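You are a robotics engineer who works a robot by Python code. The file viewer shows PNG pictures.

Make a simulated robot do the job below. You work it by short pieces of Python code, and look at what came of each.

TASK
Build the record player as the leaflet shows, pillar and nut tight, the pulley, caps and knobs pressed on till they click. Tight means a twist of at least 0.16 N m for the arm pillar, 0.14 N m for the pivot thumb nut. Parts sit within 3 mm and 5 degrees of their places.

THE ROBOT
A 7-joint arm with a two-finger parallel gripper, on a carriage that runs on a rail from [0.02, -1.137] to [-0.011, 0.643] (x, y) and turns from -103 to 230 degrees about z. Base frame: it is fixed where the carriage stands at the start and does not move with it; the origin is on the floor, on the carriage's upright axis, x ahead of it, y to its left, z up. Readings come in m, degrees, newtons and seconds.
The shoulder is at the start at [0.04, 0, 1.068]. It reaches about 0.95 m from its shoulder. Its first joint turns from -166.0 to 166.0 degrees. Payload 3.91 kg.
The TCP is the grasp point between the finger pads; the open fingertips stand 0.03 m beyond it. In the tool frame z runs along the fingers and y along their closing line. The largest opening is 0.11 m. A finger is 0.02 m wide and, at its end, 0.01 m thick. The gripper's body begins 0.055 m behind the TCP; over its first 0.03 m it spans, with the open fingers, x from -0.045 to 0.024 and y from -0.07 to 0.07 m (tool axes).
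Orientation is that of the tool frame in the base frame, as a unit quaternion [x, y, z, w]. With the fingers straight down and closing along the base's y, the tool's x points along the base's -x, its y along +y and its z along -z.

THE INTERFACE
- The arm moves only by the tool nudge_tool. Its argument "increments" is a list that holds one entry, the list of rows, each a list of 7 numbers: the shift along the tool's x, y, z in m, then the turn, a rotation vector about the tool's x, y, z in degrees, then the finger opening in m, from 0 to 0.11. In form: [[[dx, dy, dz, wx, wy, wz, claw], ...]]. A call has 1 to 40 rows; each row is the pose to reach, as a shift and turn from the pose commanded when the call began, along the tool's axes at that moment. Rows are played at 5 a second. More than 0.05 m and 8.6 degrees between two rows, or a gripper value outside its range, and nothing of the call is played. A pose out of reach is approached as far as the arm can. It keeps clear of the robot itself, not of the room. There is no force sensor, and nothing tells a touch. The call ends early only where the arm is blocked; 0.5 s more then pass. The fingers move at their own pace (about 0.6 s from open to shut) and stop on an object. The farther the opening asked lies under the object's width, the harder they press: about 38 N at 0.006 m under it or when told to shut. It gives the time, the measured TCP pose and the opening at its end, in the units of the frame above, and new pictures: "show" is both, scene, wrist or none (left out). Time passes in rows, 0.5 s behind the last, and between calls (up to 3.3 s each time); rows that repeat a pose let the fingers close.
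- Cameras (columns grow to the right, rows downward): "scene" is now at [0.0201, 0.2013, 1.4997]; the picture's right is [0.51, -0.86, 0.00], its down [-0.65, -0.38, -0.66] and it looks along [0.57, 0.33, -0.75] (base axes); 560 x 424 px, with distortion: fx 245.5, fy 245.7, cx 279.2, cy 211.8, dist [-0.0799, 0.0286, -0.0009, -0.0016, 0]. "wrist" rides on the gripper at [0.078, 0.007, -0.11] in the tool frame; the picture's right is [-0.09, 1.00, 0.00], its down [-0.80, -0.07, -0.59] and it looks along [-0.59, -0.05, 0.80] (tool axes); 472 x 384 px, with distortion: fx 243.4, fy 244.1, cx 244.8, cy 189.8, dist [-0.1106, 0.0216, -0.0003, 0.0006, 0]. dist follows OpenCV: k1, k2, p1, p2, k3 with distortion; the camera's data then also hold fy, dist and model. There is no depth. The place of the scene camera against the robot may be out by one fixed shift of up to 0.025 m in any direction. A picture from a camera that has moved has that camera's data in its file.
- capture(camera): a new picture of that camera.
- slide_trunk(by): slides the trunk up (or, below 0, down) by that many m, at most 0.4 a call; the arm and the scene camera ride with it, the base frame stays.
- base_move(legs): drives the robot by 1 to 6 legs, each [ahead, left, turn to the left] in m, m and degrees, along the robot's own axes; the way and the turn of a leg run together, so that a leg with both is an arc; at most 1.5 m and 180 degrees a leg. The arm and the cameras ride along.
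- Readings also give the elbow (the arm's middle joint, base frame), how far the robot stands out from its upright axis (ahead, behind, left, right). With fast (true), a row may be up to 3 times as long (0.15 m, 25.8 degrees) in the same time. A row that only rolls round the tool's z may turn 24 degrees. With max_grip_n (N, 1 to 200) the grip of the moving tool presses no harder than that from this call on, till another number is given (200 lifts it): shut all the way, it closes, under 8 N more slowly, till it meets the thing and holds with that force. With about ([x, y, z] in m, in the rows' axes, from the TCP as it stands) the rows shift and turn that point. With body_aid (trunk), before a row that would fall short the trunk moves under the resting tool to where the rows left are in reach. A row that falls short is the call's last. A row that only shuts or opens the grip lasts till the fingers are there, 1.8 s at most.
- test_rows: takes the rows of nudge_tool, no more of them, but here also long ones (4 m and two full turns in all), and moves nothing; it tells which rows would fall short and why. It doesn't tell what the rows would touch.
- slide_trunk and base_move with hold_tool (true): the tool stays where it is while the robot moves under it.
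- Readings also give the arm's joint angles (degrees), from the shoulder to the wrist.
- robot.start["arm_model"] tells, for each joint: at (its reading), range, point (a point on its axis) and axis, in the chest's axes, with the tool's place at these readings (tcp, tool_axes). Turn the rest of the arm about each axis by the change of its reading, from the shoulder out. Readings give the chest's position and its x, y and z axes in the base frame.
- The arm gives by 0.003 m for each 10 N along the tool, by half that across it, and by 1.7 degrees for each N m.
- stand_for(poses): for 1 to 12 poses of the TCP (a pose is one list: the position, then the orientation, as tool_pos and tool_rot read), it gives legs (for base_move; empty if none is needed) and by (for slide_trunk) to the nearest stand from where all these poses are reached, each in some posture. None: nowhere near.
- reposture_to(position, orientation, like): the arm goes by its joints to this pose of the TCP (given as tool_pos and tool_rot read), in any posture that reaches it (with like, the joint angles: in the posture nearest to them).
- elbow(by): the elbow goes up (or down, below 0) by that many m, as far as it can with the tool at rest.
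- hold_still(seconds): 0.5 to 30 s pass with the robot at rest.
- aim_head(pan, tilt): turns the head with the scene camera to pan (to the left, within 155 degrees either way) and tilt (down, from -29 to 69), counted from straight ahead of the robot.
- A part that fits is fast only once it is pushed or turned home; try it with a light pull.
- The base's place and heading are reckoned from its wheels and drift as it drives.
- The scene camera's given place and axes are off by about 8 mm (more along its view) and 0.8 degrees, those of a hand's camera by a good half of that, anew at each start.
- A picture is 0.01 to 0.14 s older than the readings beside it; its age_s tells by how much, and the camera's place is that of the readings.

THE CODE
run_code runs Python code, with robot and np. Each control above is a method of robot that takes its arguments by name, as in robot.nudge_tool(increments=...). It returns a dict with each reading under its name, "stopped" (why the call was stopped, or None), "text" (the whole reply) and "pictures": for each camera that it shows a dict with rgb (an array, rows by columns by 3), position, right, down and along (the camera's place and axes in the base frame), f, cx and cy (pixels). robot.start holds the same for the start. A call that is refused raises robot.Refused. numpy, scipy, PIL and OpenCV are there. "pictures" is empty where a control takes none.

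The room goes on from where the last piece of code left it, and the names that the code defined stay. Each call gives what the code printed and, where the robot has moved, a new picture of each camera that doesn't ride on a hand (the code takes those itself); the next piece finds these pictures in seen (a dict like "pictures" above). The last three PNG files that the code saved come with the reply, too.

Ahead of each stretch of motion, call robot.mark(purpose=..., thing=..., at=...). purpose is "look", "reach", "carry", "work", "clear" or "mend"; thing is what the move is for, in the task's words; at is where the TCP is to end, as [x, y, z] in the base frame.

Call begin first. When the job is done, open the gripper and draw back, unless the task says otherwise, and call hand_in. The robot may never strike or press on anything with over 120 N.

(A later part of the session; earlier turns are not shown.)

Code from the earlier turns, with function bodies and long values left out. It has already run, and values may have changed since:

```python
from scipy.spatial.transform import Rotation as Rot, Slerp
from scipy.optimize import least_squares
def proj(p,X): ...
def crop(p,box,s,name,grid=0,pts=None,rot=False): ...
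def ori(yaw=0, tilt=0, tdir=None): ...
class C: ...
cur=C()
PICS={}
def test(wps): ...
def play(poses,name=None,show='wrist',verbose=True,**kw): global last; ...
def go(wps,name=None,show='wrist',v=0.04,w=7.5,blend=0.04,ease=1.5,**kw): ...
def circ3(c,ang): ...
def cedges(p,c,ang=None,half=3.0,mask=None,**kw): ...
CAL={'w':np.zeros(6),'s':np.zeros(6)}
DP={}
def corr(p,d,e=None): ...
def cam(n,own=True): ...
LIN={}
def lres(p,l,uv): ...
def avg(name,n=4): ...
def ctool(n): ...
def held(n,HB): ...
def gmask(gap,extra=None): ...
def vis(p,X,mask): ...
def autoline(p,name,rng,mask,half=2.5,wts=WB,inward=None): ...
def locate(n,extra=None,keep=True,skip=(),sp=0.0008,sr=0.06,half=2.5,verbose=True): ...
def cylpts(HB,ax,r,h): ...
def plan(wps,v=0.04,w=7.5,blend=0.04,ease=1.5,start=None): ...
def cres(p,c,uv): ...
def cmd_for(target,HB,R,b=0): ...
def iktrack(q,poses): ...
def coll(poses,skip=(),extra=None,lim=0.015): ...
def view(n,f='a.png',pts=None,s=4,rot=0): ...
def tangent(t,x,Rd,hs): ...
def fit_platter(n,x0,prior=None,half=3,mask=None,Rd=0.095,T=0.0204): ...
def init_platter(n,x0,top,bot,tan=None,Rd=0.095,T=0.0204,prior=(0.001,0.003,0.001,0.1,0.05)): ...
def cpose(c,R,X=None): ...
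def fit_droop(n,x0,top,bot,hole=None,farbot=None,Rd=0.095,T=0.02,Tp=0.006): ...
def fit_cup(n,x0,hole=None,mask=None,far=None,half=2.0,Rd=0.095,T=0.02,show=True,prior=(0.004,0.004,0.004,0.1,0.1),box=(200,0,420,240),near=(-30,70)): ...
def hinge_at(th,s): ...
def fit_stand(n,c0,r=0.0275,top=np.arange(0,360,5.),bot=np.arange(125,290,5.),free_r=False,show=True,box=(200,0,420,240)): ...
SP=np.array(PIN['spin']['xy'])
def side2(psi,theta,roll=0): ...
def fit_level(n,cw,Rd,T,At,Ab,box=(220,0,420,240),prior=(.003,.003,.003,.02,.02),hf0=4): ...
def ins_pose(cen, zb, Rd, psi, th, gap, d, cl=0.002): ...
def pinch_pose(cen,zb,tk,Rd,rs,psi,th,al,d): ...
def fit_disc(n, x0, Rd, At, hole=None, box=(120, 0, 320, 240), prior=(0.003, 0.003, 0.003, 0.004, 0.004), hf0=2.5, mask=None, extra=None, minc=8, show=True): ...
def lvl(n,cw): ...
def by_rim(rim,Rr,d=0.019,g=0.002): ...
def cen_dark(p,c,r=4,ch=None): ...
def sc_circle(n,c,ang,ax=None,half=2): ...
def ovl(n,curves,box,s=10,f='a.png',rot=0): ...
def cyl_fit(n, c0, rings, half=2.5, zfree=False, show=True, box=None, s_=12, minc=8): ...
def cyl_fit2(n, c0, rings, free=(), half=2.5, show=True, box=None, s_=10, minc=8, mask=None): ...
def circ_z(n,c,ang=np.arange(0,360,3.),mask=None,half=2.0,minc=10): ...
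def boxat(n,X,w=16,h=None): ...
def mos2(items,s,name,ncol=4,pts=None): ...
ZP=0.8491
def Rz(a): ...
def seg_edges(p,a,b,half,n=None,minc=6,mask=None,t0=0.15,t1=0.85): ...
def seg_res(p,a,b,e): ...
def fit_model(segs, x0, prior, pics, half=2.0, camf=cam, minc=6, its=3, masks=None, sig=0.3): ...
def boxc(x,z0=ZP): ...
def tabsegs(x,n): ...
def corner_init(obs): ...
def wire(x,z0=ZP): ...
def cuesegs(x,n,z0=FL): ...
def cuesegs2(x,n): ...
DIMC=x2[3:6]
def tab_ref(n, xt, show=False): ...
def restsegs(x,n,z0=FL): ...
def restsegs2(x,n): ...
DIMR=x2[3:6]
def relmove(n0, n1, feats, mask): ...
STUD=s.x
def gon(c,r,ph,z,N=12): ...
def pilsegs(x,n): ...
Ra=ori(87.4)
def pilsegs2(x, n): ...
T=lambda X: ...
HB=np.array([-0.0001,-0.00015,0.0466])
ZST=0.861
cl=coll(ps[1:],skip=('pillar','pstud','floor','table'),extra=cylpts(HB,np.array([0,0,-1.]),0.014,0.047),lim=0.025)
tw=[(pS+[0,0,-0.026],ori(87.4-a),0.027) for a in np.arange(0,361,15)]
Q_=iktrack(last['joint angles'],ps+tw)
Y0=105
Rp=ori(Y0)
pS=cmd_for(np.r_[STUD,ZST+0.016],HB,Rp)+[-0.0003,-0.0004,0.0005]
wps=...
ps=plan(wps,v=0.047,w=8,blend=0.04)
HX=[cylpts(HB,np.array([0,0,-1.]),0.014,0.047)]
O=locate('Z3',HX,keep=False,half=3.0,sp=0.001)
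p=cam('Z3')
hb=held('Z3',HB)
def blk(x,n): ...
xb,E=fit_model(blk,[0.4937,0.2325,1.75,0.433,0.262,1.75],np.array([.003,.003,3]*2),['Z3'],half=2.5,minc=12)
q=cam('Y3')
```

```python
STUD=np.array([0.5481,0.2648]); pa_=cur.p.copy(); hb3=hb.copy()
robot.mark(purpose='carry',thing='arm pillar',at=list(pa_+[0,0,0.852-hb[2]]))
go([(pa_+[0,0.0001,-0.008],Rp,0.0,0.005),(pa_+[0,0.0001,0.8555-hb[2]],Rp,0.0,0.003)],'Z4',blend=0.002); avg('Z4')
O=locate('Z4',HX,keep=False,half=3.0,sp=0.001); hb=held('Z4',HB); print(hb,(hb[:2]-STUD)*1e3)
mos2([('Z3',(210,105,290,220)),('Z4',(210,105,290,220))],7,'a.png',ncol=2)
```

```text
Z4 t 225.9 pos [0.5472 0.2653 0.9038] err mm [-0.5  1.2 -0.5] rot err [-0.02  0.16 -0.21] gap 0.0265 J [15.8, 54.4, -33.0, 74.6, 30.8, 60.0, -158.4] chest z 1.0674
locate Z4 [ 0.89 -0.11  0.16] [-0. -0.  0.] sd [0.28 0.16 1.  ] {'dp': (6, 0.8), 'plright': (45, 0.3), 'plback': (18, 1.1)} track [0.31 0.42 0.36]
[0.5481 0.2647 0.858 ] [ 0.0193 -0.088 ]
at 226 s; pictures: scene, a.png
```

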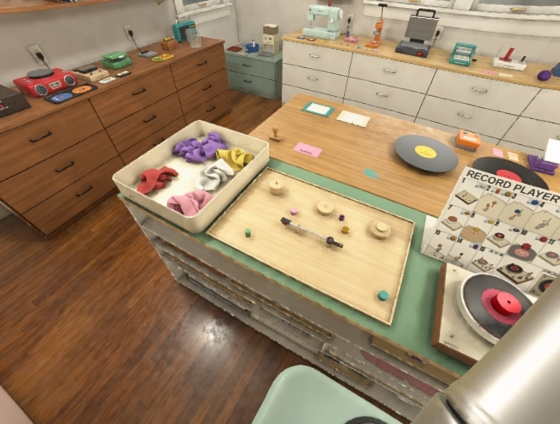

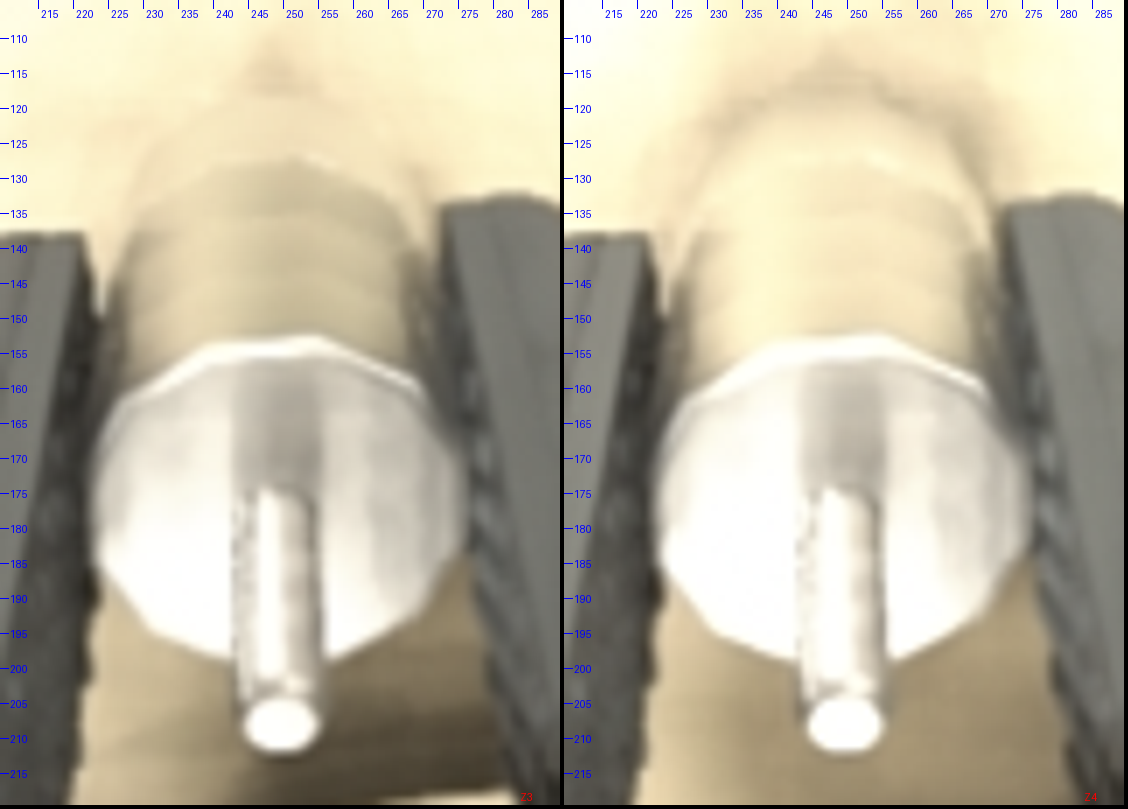

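```python
BLK={'cue':np.r_[xb[:3],DIMC],'rest':np.r_[xb[3:6],DIMR]}
def sil(x,o,skip_top=False):
    c=boxc(x); Rr=Rz(x[2]); cen=c(0,0,0.5); S_=[]
    def front(nrm,pt): return (o-pt)@Rr.apply(nrm)>0
    F={('x',i):front([i,0,0],c(i,0,.5)) for i in(-1,1)}; F.update({('y',j):front([0,j,0],c(0,j,.5)) for j in(-1,1)}); F[('z',1)]=True; F[('z',0)]=False
    for i in(-1,1):
        for j in(-1,1):
            if F[('x',i)]!=F[('y',j)]: S_.append((c(i,j,0),c(i,j,1)))
    for k in((0,) if skip_top else (0,1)):
        for i in(-1,1):
            if F[('x',i)]!=F[('z',k)]: S_.append((c(i,-1,k),c(i,1,k)))
            if F[('y',i)]!=F[('z',k)]: S_.append((c(-1,i,k),c(1,i,k)))
    return S_
def locate2(n,extra=None,half=2.5,sp=0.0012,sr=0.08,lines=('plright','plback','plfront','plleft'),blocks=('cue','rest'),rings=True,show=False,verbose=True,more=()):
    mask=gmask(PICS[n]['gap'],extra); DP[n]=np.zeros(6)
    RNG={'plright':((0.35,0.60),(0,1,0)),'plback':((0.215,0.54),(-1,0,0)),'plfront':((0.21,0.53),(1,0,0)),'plleft':((0.35,0.59),(0,-1,0))}
    for it in range(3):
        p=cam(n); O=[]; hf=half if it==0 else 1.4; o=np.array(p['position'])
        for k in lines:
            l=LIN[k]['l']; sg=np.sign(np.cos(l[0])+np.sin(l[0])); rng,inw=RNG[k]; e=autoline(p,k,sorted((sg*rng[0],sg*rng[1])),mask,hf,inward=inw)
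            if e is not None and len(e)>5: O.append((k,lambda q,l=l,e=e:lres(q,l,e),e))
        for k in blocks:
            for i,(a,b) in enumerate(sil(BLK[k],o,k=='rest')):
                if min((a-o)@p['along'],(b-o)@p['along'])<0.03: continue
                e=seg_edges(p,a,b,hf,minc=25,mask=mask)
                if len(e)>=3: O.append((k+str(i),lambda q,a=a,b=b,e=e:seg_res(q,a,b,e),e))
        CC=list(more)
        if rings:
            az=np.degrees(np.arctan2(o[1]-SP[1],o[0]-SP[0])); 
            if np.linalg.norm(o[:2]-SP)>0.12: CC.append(('plat',[*PLC,0.8713,0.095],az+np.arange(-40,41,2.)))
        for k,c,A in CC:
            uv,ok=vis(p,circ3(c,A),mask)
            if ok.sum()>6:
                e=cedges(p,c,A[ok],hf,minc=12)
                if len(e)>6: O.append((k,lambda q,c=c,e=e:cres(q,c,e),e))
        def blk_(d):
            q=corr(PICS[n],CAL['w'],d); return [d/np.r_[[sp]*3,[np.radians(sr)]*3]]+[f(q)/(0.22*np.sqrt(max(len(e)/2,1))) for k,f,e in O]
        s=least_squares(lambda d:np.concatenate(blk_(d)),DP[n],x_scale=1e-3,loss='cauchy',f_scale=0.7); DP[n]=s.x
    sd=np.sqrt(np.diag(np.linalg.pinv(s.jac.T@s.jac))); q=cam(n)
    if verbose: print('locate',n,np.round(s.x[:3]*1e3,2),np.round(np.degrees(s.x[3:]),2),'sd',np.round(sd[:3]*1e3,2),{k:round(float(np.median(f(q))),1) for k,f,e in O},'track',np.round((ctool(n)[0]-PICS[n]['cp'])*1e3,2))
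    if show: view(n,'a.png',pts=np.vstack([e for k,f,e in O]),s=3)
    return O
PLC=np.array([0.4830,0.4233])
for n in('Z3','Z4'): locate2(n,HX,show=True); print(held(n,HB))
```

```text
locate Z3 [ 1.6  -0.13 -0.31] [ 0.01 -0.03 -0.01] sd [0.11 0.11 0.2 ] {'plright': 0.0, 'plback': 0.0, 'plfront': 0.0, 'cue0': 0.0, 'cue1': -0.0, 'cue2': 0.1, 'cue3': 0.0, 'cue4': 0.2, 'cue5': -0.1, 'rest0': 0.1, 'rest1': 0.0, 'rest2': 0.1, 'rest3': -0.1} track [ 0.38  0.46 -2.13]
[0.5481 0.2647 0.8754]
locate Z4 [ 1.02 -0.09 -0.36] [ 0.05 -0.02  0.03] sd [0.11 0.13 0.18] {'plright': -0.1, 'plback': -0.0, 'cue0': 0.0, 'cue1': -0.1, 'cue2': 0.1, 'cue3': -0.1, 'cue4': 0.2, 'cue5': -0.3, 'rest0': 0.2, 'rest1': -0.0, 'rest2': 0.0, 'rest3': -0.0} track [ 0.45  0.43 -0.17]
[0.5483 0.2648 0.8575]
at 226 s; pictures: a.png
```

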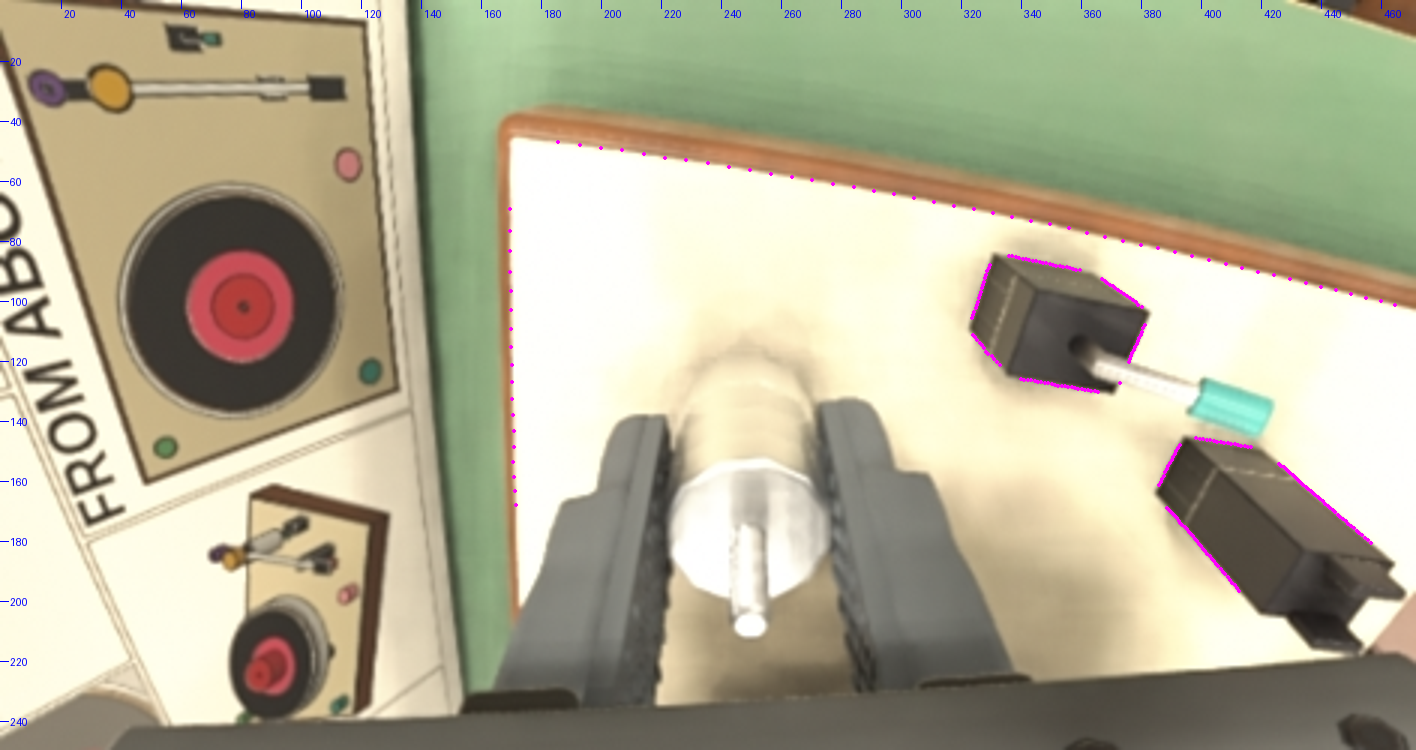

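```python
go([(cur.p+[0,0,-0.0035],Rp,0.0)],'Z5',v=0.003); avg('Z5'); locate2('Z5',HX); print(held('Z5',HB))
```

```text
Z5 t 226.6 pos [0.5479 0.2647 0.9013] err mm [0.2 0.6 0.5] rot err [-0.09  0.07 -0.21] gap 0.0265 J [15.9, 54.7, -32.8, 74.6, 30.8, 59.5, -158.5] chest z 1.0675
locate Z5 [ 1.15 -0.45 -0.83] [ 0.01 -0.03  0.05] sd [0.13 0.09 0.17] {'plright': 0.0, 'plback': -0.0, 'cue0': -0.0, 'cue1': -0.1, 'cue2': 0.1, 'cue3': -0.0, 'cue4': 0.2, 'cue5': -0.2, 'rest0': 0.1, 'rest1': -0.0, 'rest2': 0.0, 'rest3': -0.1} track [ 0.7  -0.06 -0.36]
[0.5485 0.2642 0.8538]
at 227 s; pictures: scene
```

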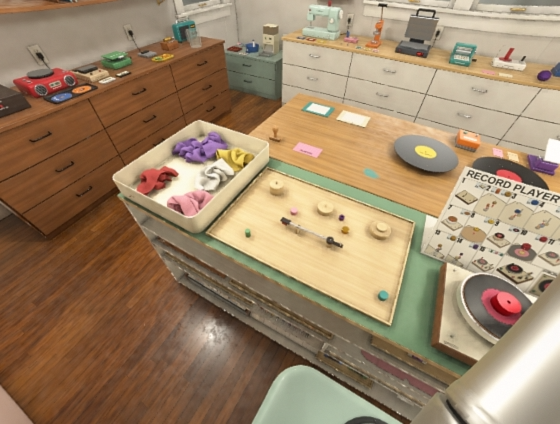

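```python
go([(cur.p+[-0.0001,0.0002,-0.0045],Rp,0.0)],'Z6',v=0.003); avg('Z6'); locate2('Z6',HX); print(held('Z6',HB))
```

```text
Z6 t 227.6 pos [0.5478 0.2647 0.9013] err mm [0.2 0.4 5. ] rot err [-0.   -0.   -0.14] gap 0.0265 J [16.0, 54.7, -32.7, 74.7, 30.8, 59.3, -158.4] chest z 1.0676
locate Z6 [ 1.19 -0.39 -0.75] [ 0.01 -0.04  0.04] sd [0.13 0.1  0.18] {'plright': -0.0, 'plback': -0.0, 'cue0': -0.0, 'cue1': -0.1, 'cue2': 0.2, 'cue3': -0.0, 'cue4': 0.2, 'cue5': -0.2, 'rest0': 0.1, 'rest1': -0.0, 'rest2': 0.0, 'rest3': -0.1} track [ 0.75 -0.21  4.12]
[0.5485 0.2642 0.8538]
at 228 s; pictures: scene
```

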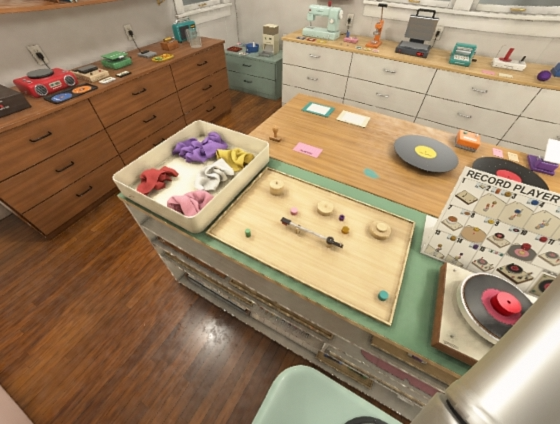

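```python
def twist(y0,y1,p,g=0.0,step=17.,ease=1.2):
    tot=abs(y1-y0); nr=int(np.ceil(tot/step+ease)); vp=tot/(nr-ease); out=[]
    for k in range(1,nr+1):
        sv=vp*k*k/(2*ease) if k<ease else tot-vp*(nr-k)**2/(2*ease) if k>nr-ease else vp*(k-ease/2)
        out.append((np.array(p),ori(y0+np.sign(y1-y0)*sv),g))
    return out
def fingerframe(n): return None
pT=cur.p.copy()
robot.mark(purpose='work',thing='arm pillar',at=list(pT))
play(twist(105,-35,pT),'Z7'); avg('Z7'); locate2('Z7',HX,show=True); print(held('Z7',HB))
mos2([('Z6',(210,105,290,220)),('Z7',(210,105,290,220))],7,'b.png',ncol=2)
```

```text
Z7 t 230.1 pos [0.547  0.2647 0.9018] err mm [-0.6  0.4  5.5] rot err [0.  0.  0.2] gap 0.0265 J [4.6, 64.6, -57.7, 74.6, 54.6, 69.5, -30.7] chest z 1.0673
locate Z7 [-0.09  1.21 -0.33] [-0.01  0.    0.28] sd [0.1  0.25 0.23] {'plright': 0.3, 'plback': -0.0, 'cue0': -0.3, 'cue1': 0.6, 'cue2': 0.3, 'cue3': 0.3, 'cue4': 0.6, 'cue5': -0.1, 'rest1': 0.2, 'rest2': -0.2} track [-0.48  1.31  3.75]
[0.5471 0.2655 0.8534]
at 230 s; pictures: scene, a.png, b.png
```

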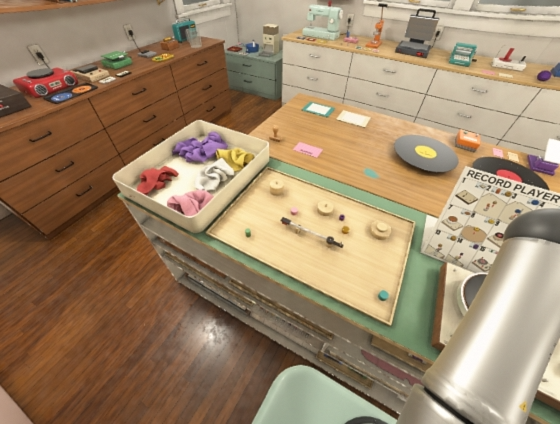

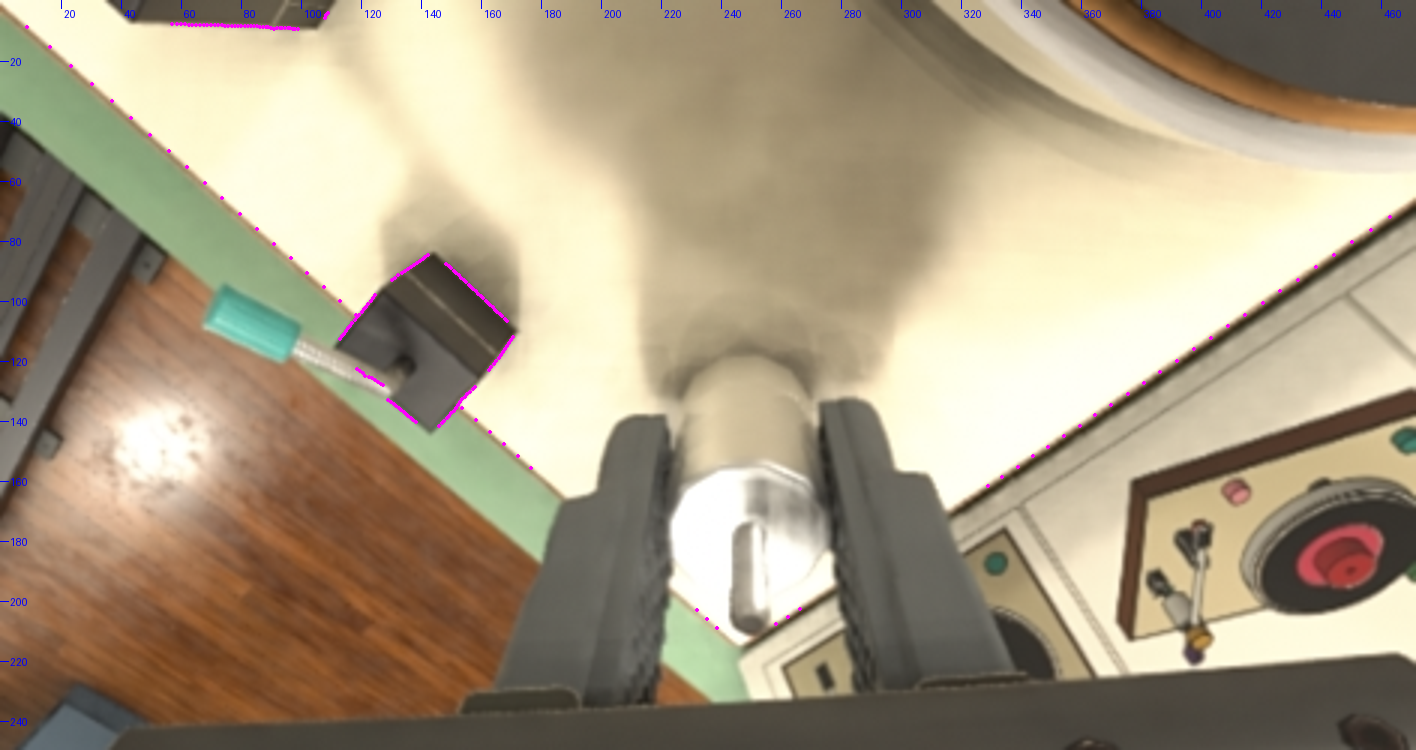

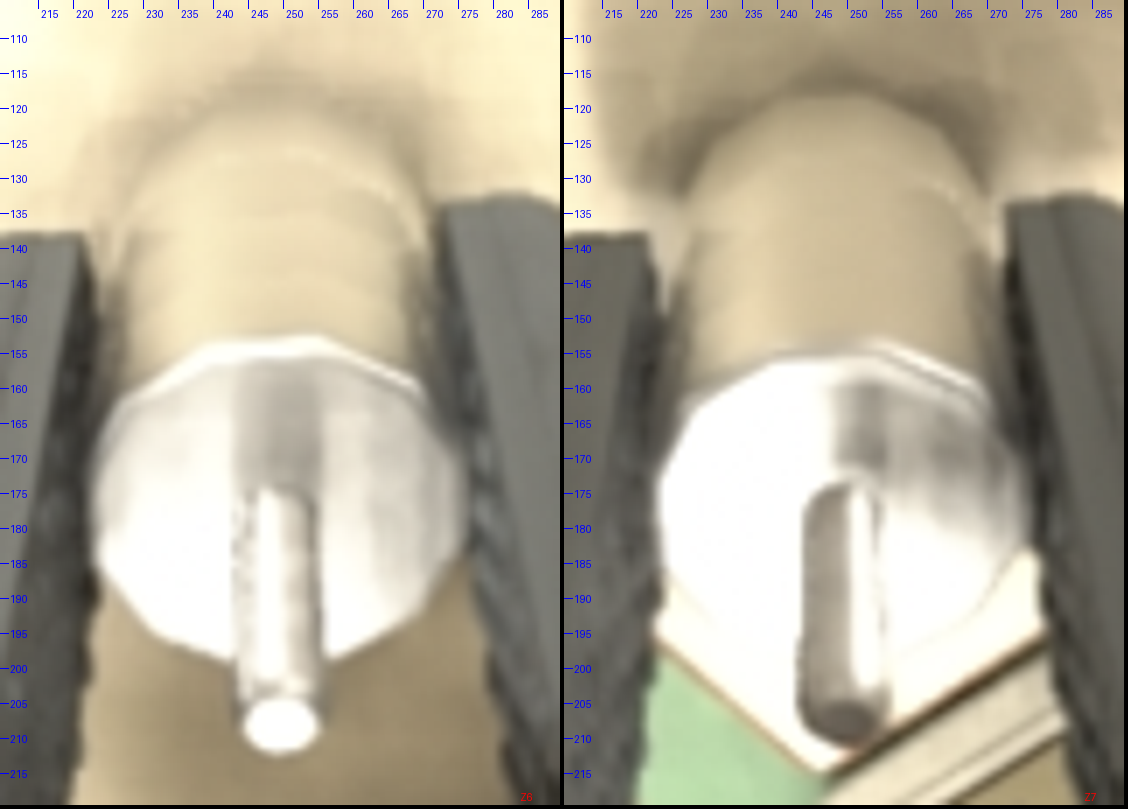

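```python
tw=twist(-35,-230,pT); print(iktrack(last['joint angles'],tw)[-1].round(0)); test(tw[::3]+tw[-1:])
play(tw,'Z8'); avg('Z8'); locate2('Z8',HX,show=True); print(held('Z8',HB))
mos2([('Z7',(210,105,290,220)),('Z8',(210,105,290,220))],7,'b.png',ncol=2)
```

```text
[ -1.  77. -78.  75.  74.  82. 158.]
every row is in reach
Z8 t 233.1 pos [0.549  0.2644 0.9007] err mm [1.4 0.1 4.4] rot err [-0.05 -0.1   0.31] gap 0.0265 J [-0.9, 77.3, -78.1, 74.8, 74.5, 82.0, 157.8] chest z 1.0676
locate Z8 [ 1.09 -0.5  -0.8 ] [ 0.   -0.01  0.03] sd [0.11 0.08 0.19] {'plright': 0.0, 'plback': -0.1, 'cue0': -0.1, 'cue1': 0.0, 'cue2': 0.3, 'cue3': -0.1, 'cue4': 0.2, 'cue5': -0.1, 'rest2': 0.1, 'rest3': -0.1} track [1.1  0.12 2.98]
[0.5488 0.2645 0.8527]
at 233 s; pictures: scene, a.png, b.png
```

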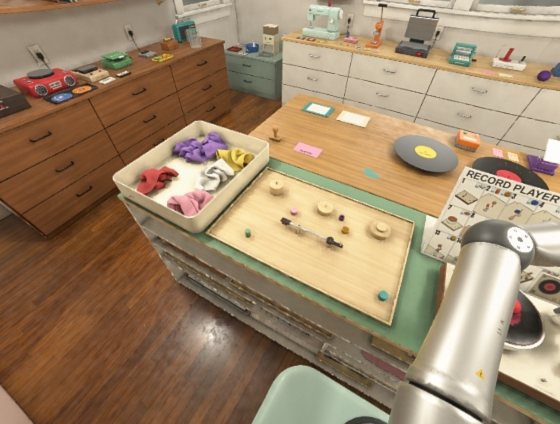

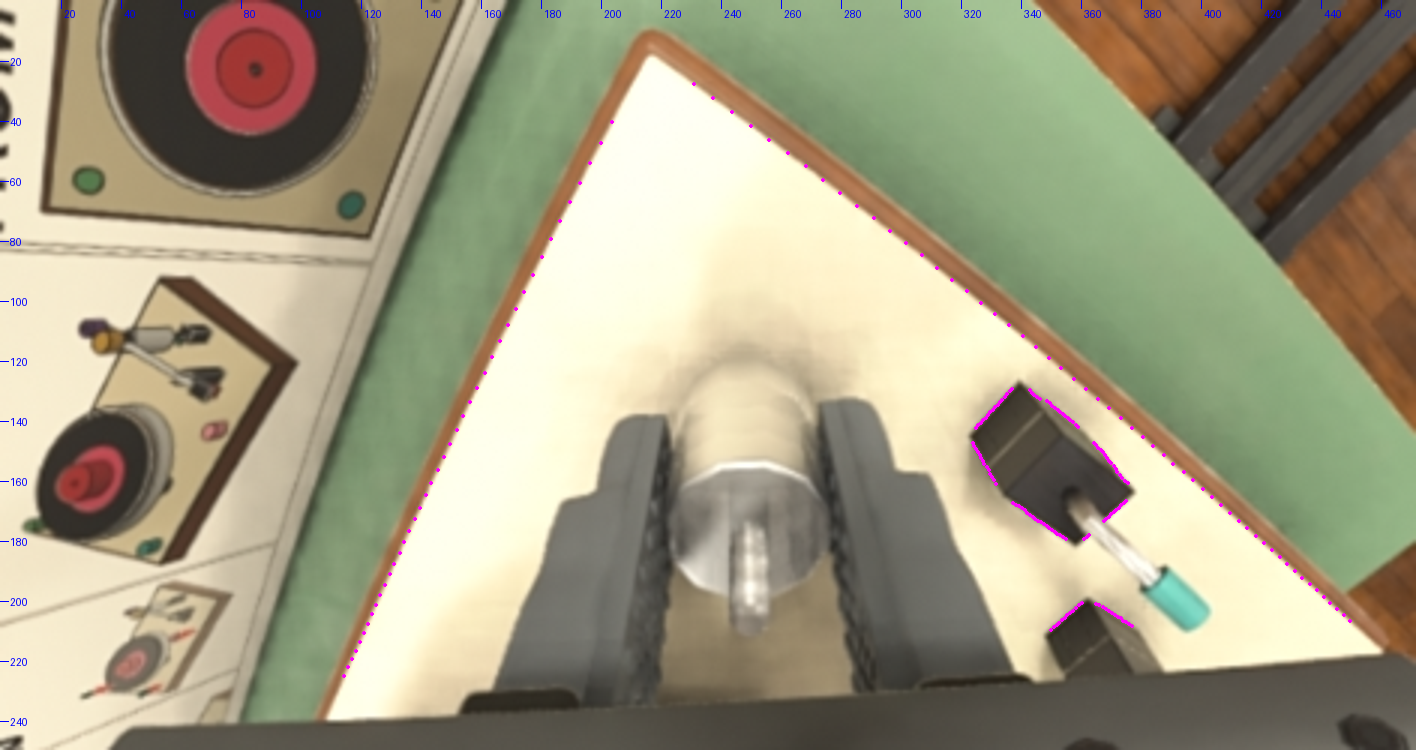

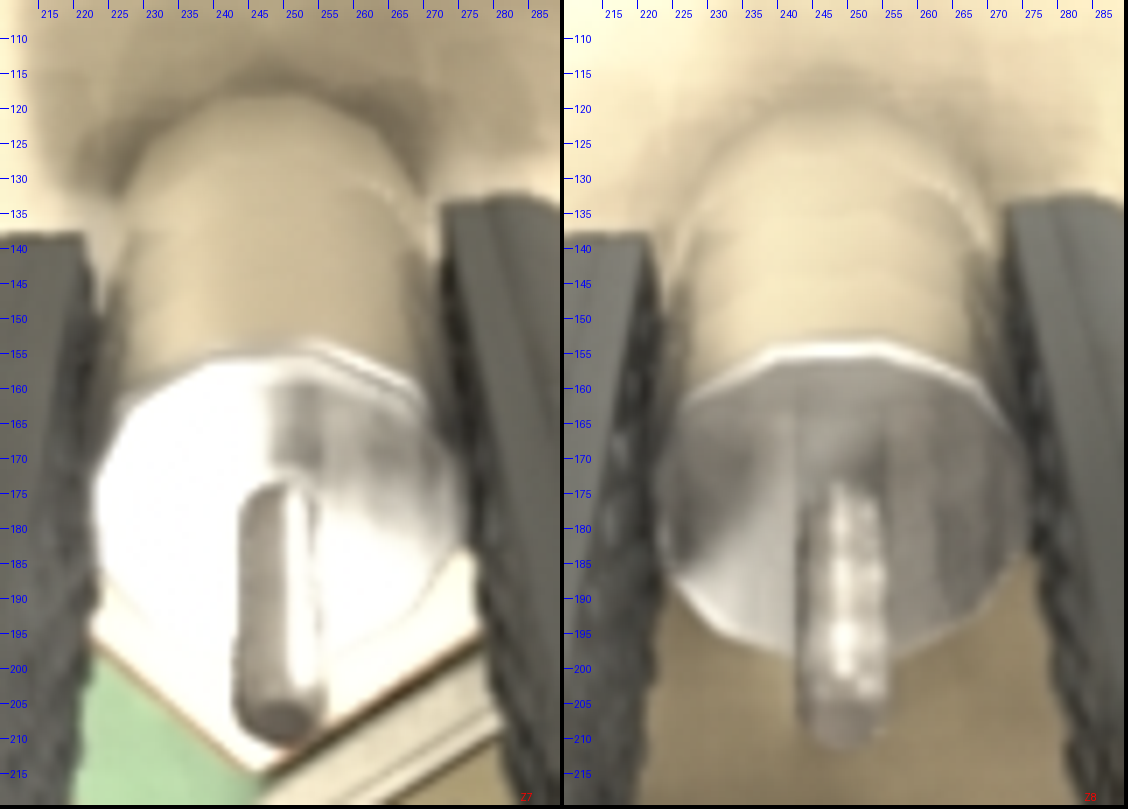

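```python
pT=cur.p+[0.0003,0.0001,0.002]
robot.mark(purpose='work',thing='arm pillar',at=list(pT))
ps=[(pT,ori(-230),0.038),(pT,ori(-230),0.038)]+twist(-230,100,pT,0.038,step=22)+[(pT,ori(100),0.0)]
play(ps,'Z9'); avg('Z9'); locate2('Z9',HX); z9=ctool('Z9')[0]; print(z9)
play(twist(100,-230,pT,step=21),'Z10'); avg('Z10'); locate2('Z10',HX); print(ctool('Z10')[0]-z9)
mos2([('Z8',(210,105,290,220)),('Z9',(210,105,290,220)),('Z10',(210,105,290,220))],6,'b.png',ncol=3)
```

```text
Z9 t 237.7 pos [0.5481 0.2654 0.8983] err mm [0.2 1.  0. ] rot err [ 0.15  0.18 -0.34] gap 0.0271 J [14.9, 55.5, -34.6, 74.7, 32.6, 59.8, -154.4] chest z 1.0677
locate Z9 [ 0.43 -0.31  0.07] [ 0.01 -0.03 -0.04] sd [0.11 0.09 0.15] {'plright': 0.0, 'plback': 0.0, 'cue0': 0.0, 'cue1': -0.1, 'cue2': 0.2, 'cue3': 0.0, 'cue4': 0.1, 'cue5': -0.2, 'rest0': 0.0, 'rest1': -0.0, 'rest2': -0.0, 'rest3': -0.1} track [ 0.37  0.61 -1.23]
[0.5483 0.265  0.897 ]
Z10 t 242.0 pos [0.5464 0.2652 0.8974] err mm [-1.5  0.8 -0.9] rot err [-0.01  0.26  0.1 ] gap 0.0271 J [-0.9, 77.3, -77.9, 74.9, 74.2, 81.9, 158.1] chest z 1.0681
locate Z10 [1.41 0.11 0.46] [ 0.   -0.01 -0.04] sd [0.11 0.08 0.18] {'plright': 0.0, 'plback': -0.0, 'cue0': -0.1, 'cue1': 0.1, 'cue2': 0.3, 'cue3': -0.1, 'cue4': 0.1, 'cue5': -0.1, 'rest2': 0.1, 'rest3': -0.1} track [ 0.32  0.65 -2.31]
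[-0.      0.     -0.0011]
at 242 s; pictures: scene, b.png
```

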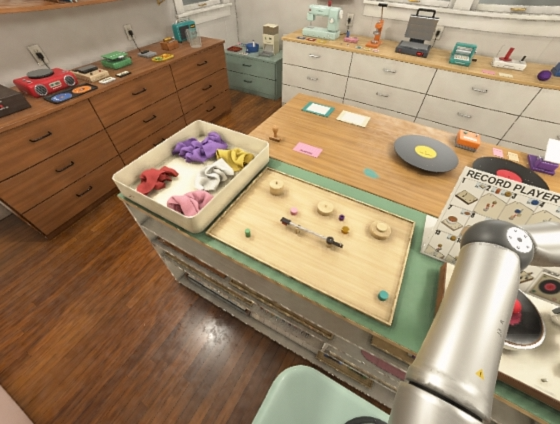

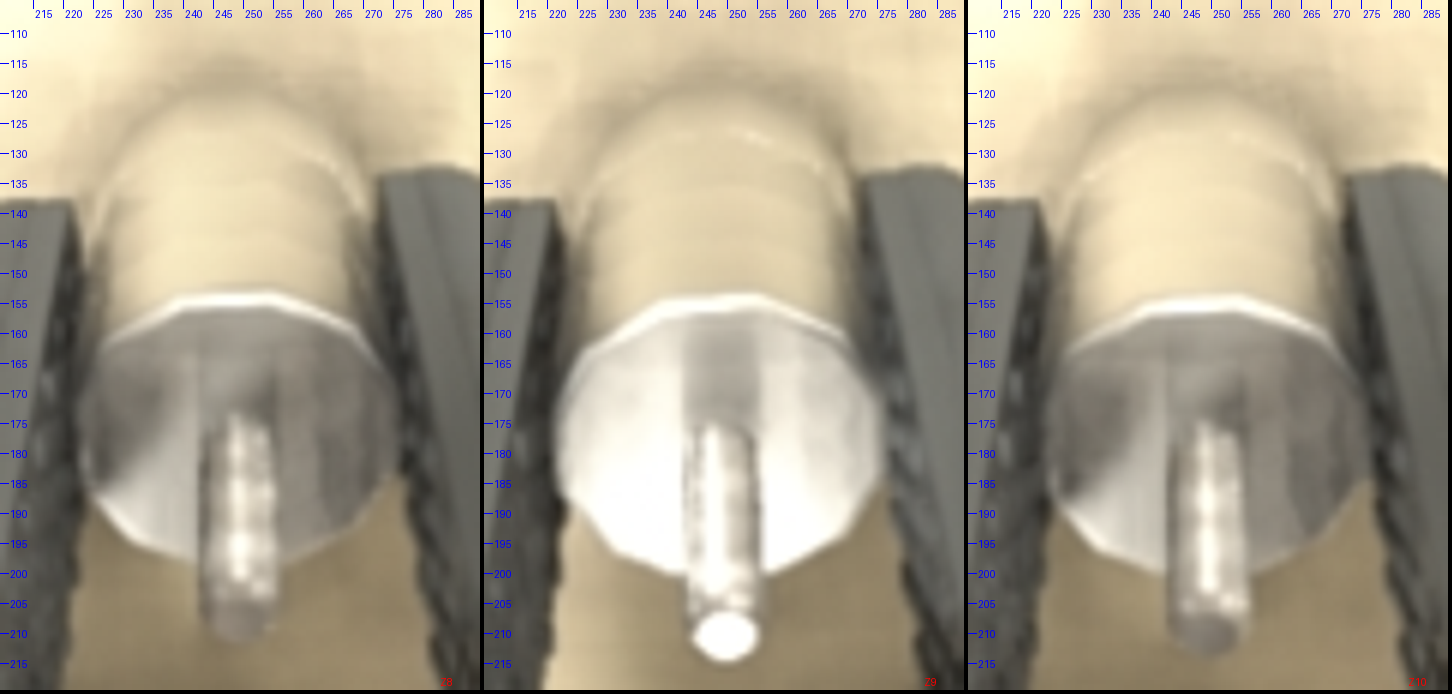

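```python
def stroke_check(n,z0):
    avg(n); locate2(n,HX,verbose=False); t_,R_=ctool(n); ye=np.degrees((R_*PICS[n]['cR'].inv()).as_rotvec())[2]
    print('   advance mm',round((z0[2]-t_[2])*1e3,2),'yaw lag',round(ye,2),'gap',PICS[n]['gap']); return t_
pT=cur.p+[0.0003,0.0003,-0.0011]
ps=[(pT,ori(-230),0.038),(pT,ori(-230),0.038)]+twist(-230,100,pT,0.038,step=22)+[(pT,ori(100),0.0)]
play(ps,'Z11'); z0_=stroke_check('Z11',[0,0,0.897])
play(twist(100,-80,pT,step=21),'Z12'); z1_=stroke_check('Z12',z0_)
mos2([(n,(210,105,290,220)) for n in('Z10','Z11','Z12')],6,'b.png',ncol=3)
```

```text
Z11 t 246.7 pos [0.5471 0.2642 0.898 ] err mm [-1.1 -0.5  0.8] rot err [0.06 0.25 0.23] gap 0.027 J [14.8, 55.5, -34.9, 74.7, 32.9, 60.0, -154.9] chest z 1.0682
   advance mm -0.47 yaw lag 0.3 gap 0.027
Z12 t 249.1 pos [0.5471 0.2637 0.8975] err mm [-1.1 -1.   0.3] rot err [-0.24 -0.1  -0.1 ] gap 0.027 J [2.2, 68.4, -64.1, 75.1, 61.3, 72.5, 11.8] chest z 1.0685
   advance mm 0.4 yaw lag 0.02 gap 0.027
at 249 s; pictures: scene, b.png
```

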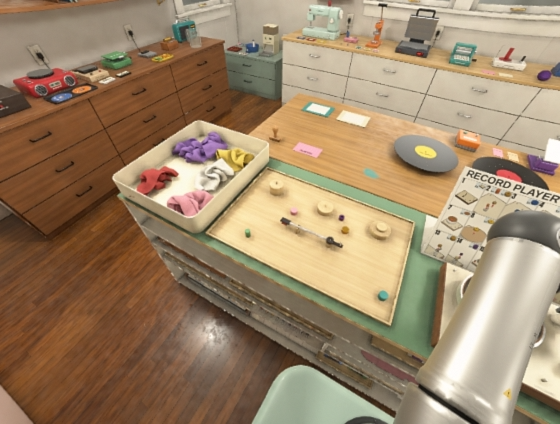

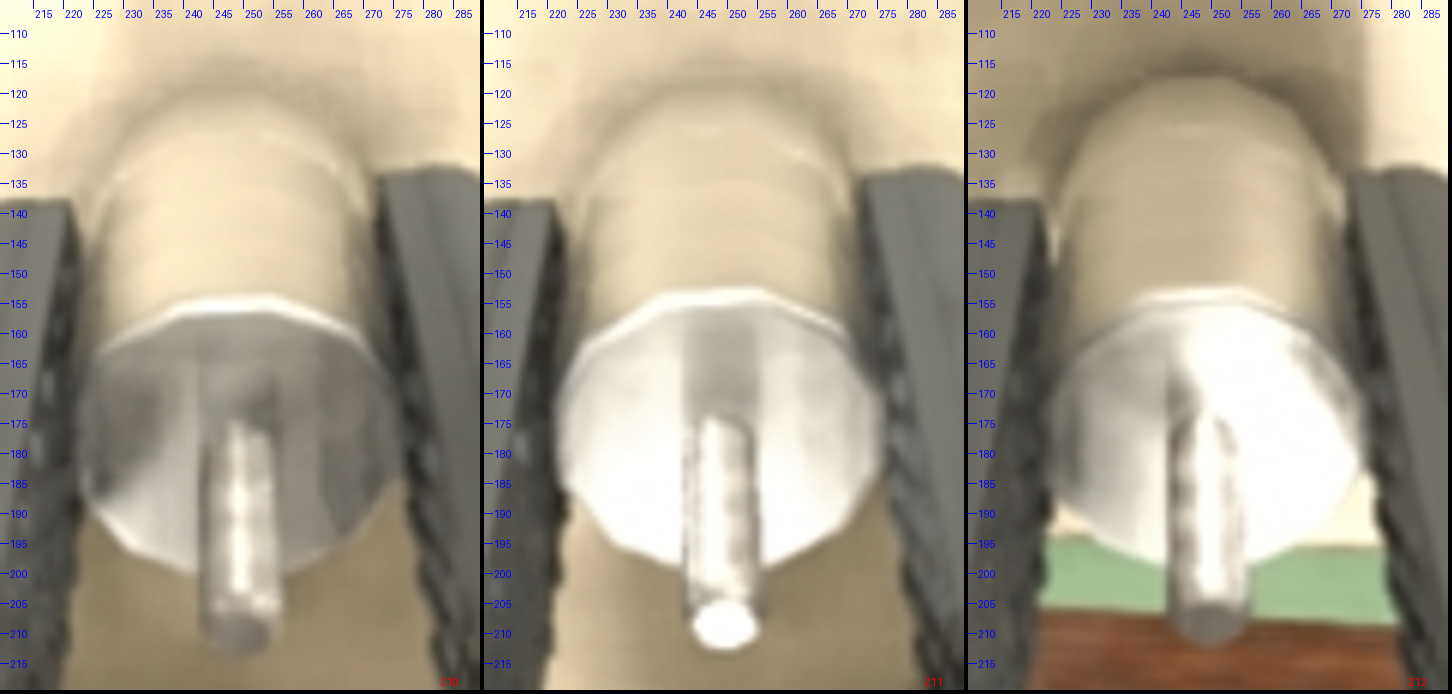

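```python
play(twist(-80,-230,pT,step=21),'Z13'); z2_=stroke_check('Z13',z0_)
mos2([(n,(210,105,290,220)) for n in('Z10','Z11','Z13')],6,'b.png',ncol=3)
```

```text
Z13 t 251.3 pos [0.5479 0.2645 0.8961] err mm [-0.3 -0.2 -1.1] rot err [ 0.1   0.21 -0.31] gap 0.027 J [-0.9, 78.1, -78.5, 74.7, 75.2, 82.4, 158.3] chest z 1.0698
   advance mm 1.09 yaw lag -0.23 gap 0.027
at 251 s; pictures: scene, b.png
```

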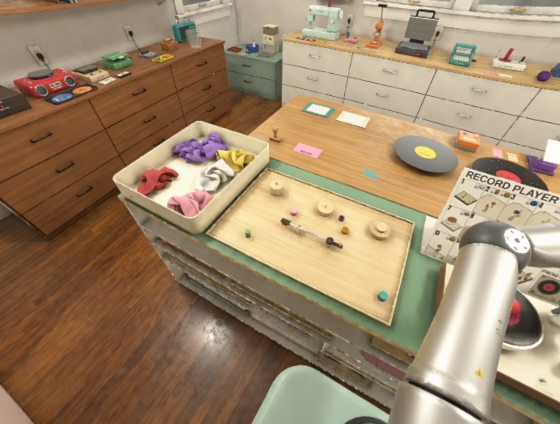

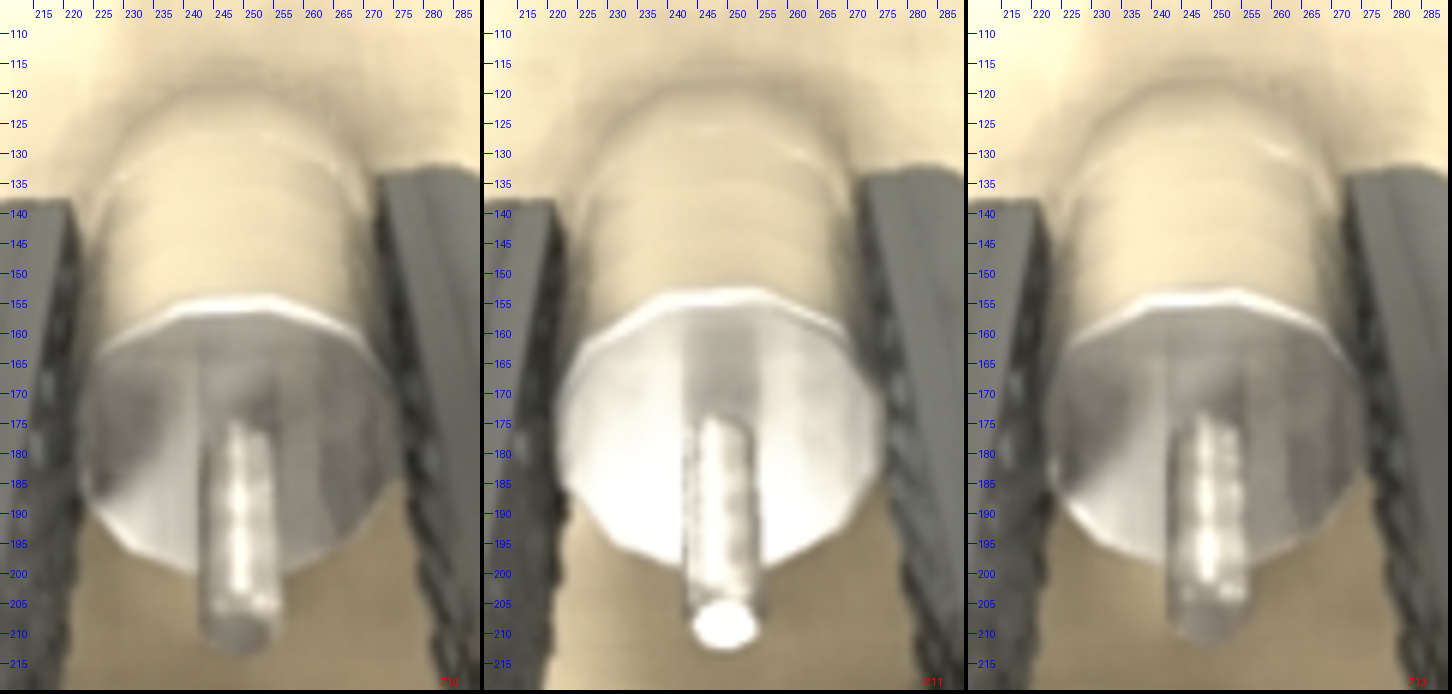

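```python
pT=cur.p+[0.0,0.0,-0.0009]
ps=[(pT,ori(-230),0.038),(pT,ori(-230),0.038)]+twist(-230,100,pT,0.038,step=22)+[(pT,ori(100),0.0)]
play(ps,'Z14'); z0_=stroke_check('Z14',[0,0,0.896])
play(twist(100,-25,pT,step=18),'Z15'); z1_=stroke_check('Z15',z0_)
mos2([(n,(210,105,290,220)) for n in('Z14','Z15')],7,'b.png',ncol=2)
```

```text
Z14 t 256.2 pos [0.5482 0.264  0.8958] err mm [-0.  -0.7 -0.5] rot err [-0.09  0.07 -0.18] gap 0.0268 J [14.2, 56.0, -36.0, 74.7, 34.1, 60.0, -155.3] chest z 1.0675
   advance mm -0.18 yaw lag -0.05 gap 0.0268
Z15 t 258.5 pos [0.5474 0.2642 0.8966] err mm [-0.8 -0.5  0.3] rot err [ 0.14  0.09 -0.18] gap 0.0268 J [4.5, 64.9, -57.6, 74.9, 54.9, 69.1, -40.5] chest z 1.0672
   advance mm 0.06 yaw lag -0.16 gap 0.0268
at 258 s; pictures: scene, b.png
```

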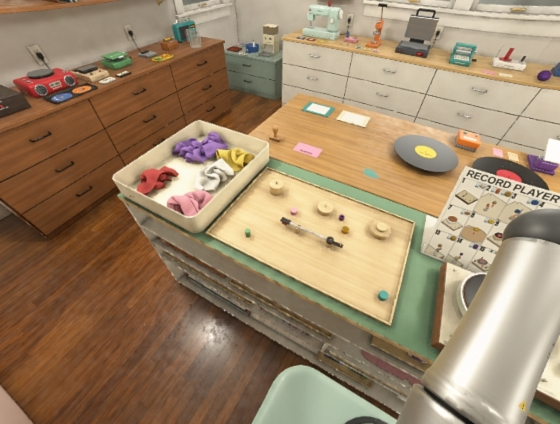

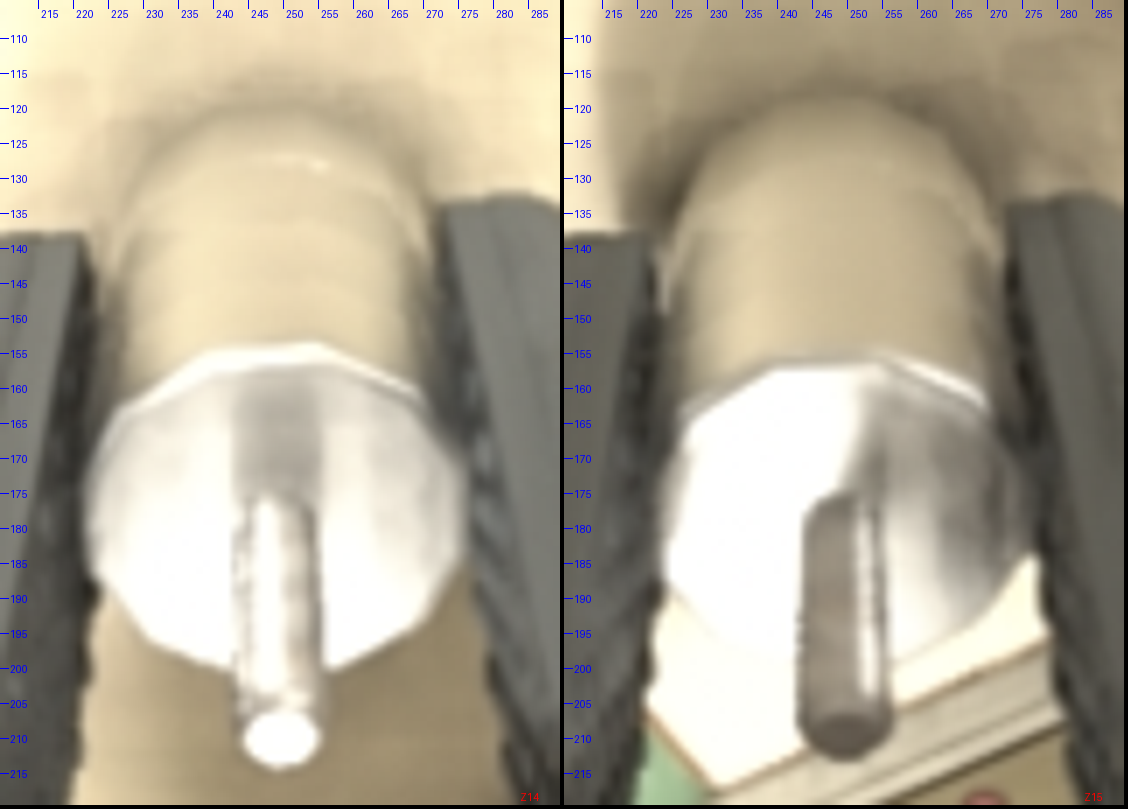

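```python
play(twist(-25,-125,pT,step=18),'Z16'); z1_=stroke_check('Z16',z0_)
mos2([(n,(210,105,290,220)) for n in('Z14','Z16')],7,'b.png',ncol=2)
```

```text
Z16 t 260.3 pos [0.5477 0.2643 0.8963] err mm [-0.5 -0.4  0. ] rot err [-0.05  0.1   0.03] gap 0.0268 J [0.7, 71.9, -69.8, 75.0, 66.7, 76.3, 55.0] chest z 1.0667
   advance mm 0.26 yaw lag 0.22 gap 0.0268
at 260 s; pictures: scene, b.png
```

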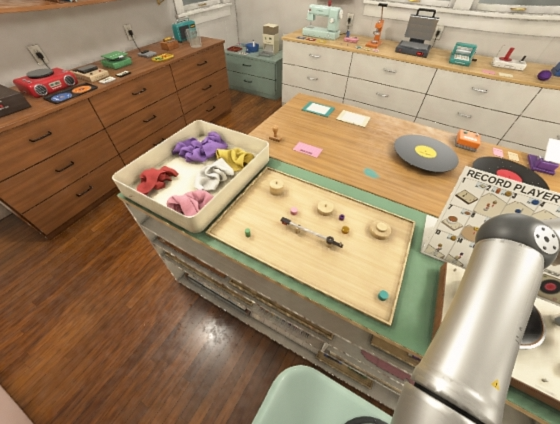

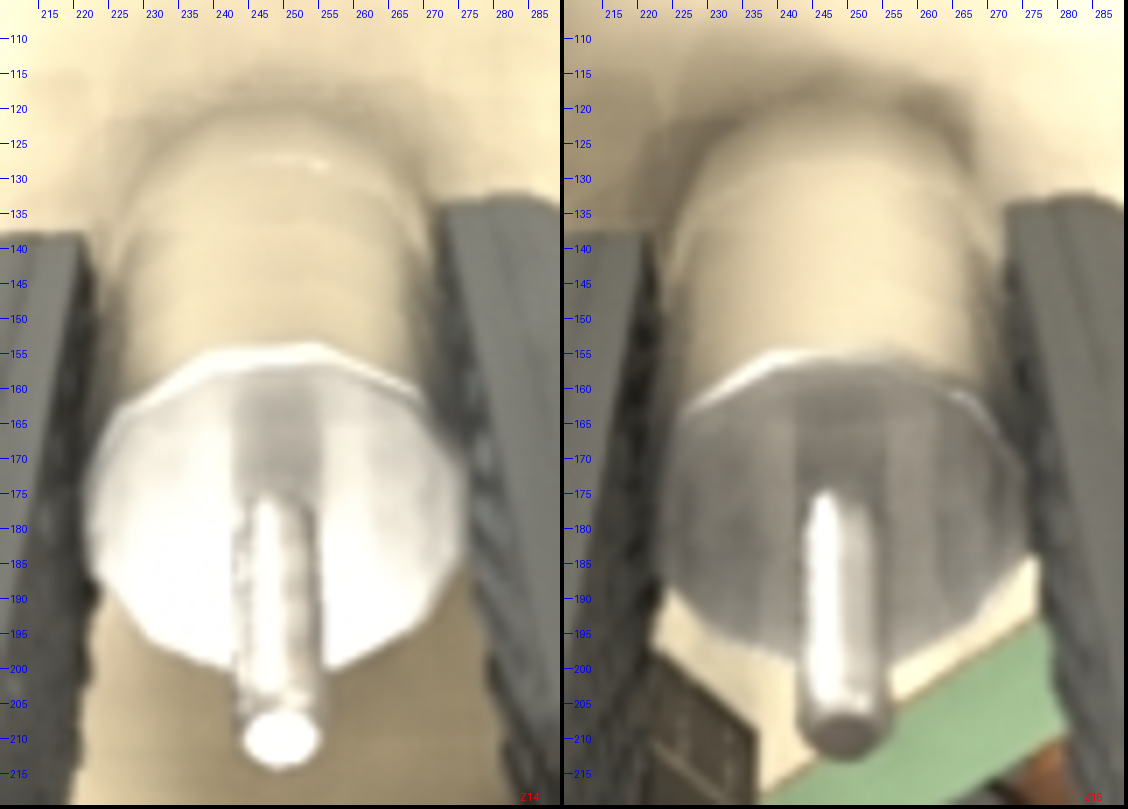

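```python
play(twist(-125,-230,pT,step=18),'Z17'); z1_=stroke_check('Z17',z0_)
mos2([(n,(210,105,290,220)) for n in('Z13','Z14','Z17')],6,'b.png',ncol=3)
```

```text
Z17 t 262.3 pos [0.5483 0.2649 0.8963] err mm [0.1 0.2 0. ] rot err [-0.06  0.15 -0.21] gap 0.0268 J [-0.9, 77.8, -78.3, 74.8, 74.9, 82.1, 158.3] chest z 1.0691
   advance mm 1.02 yaw lag -0.16 gap 0.0268
at 262 s; pictures: scene, b.png
```

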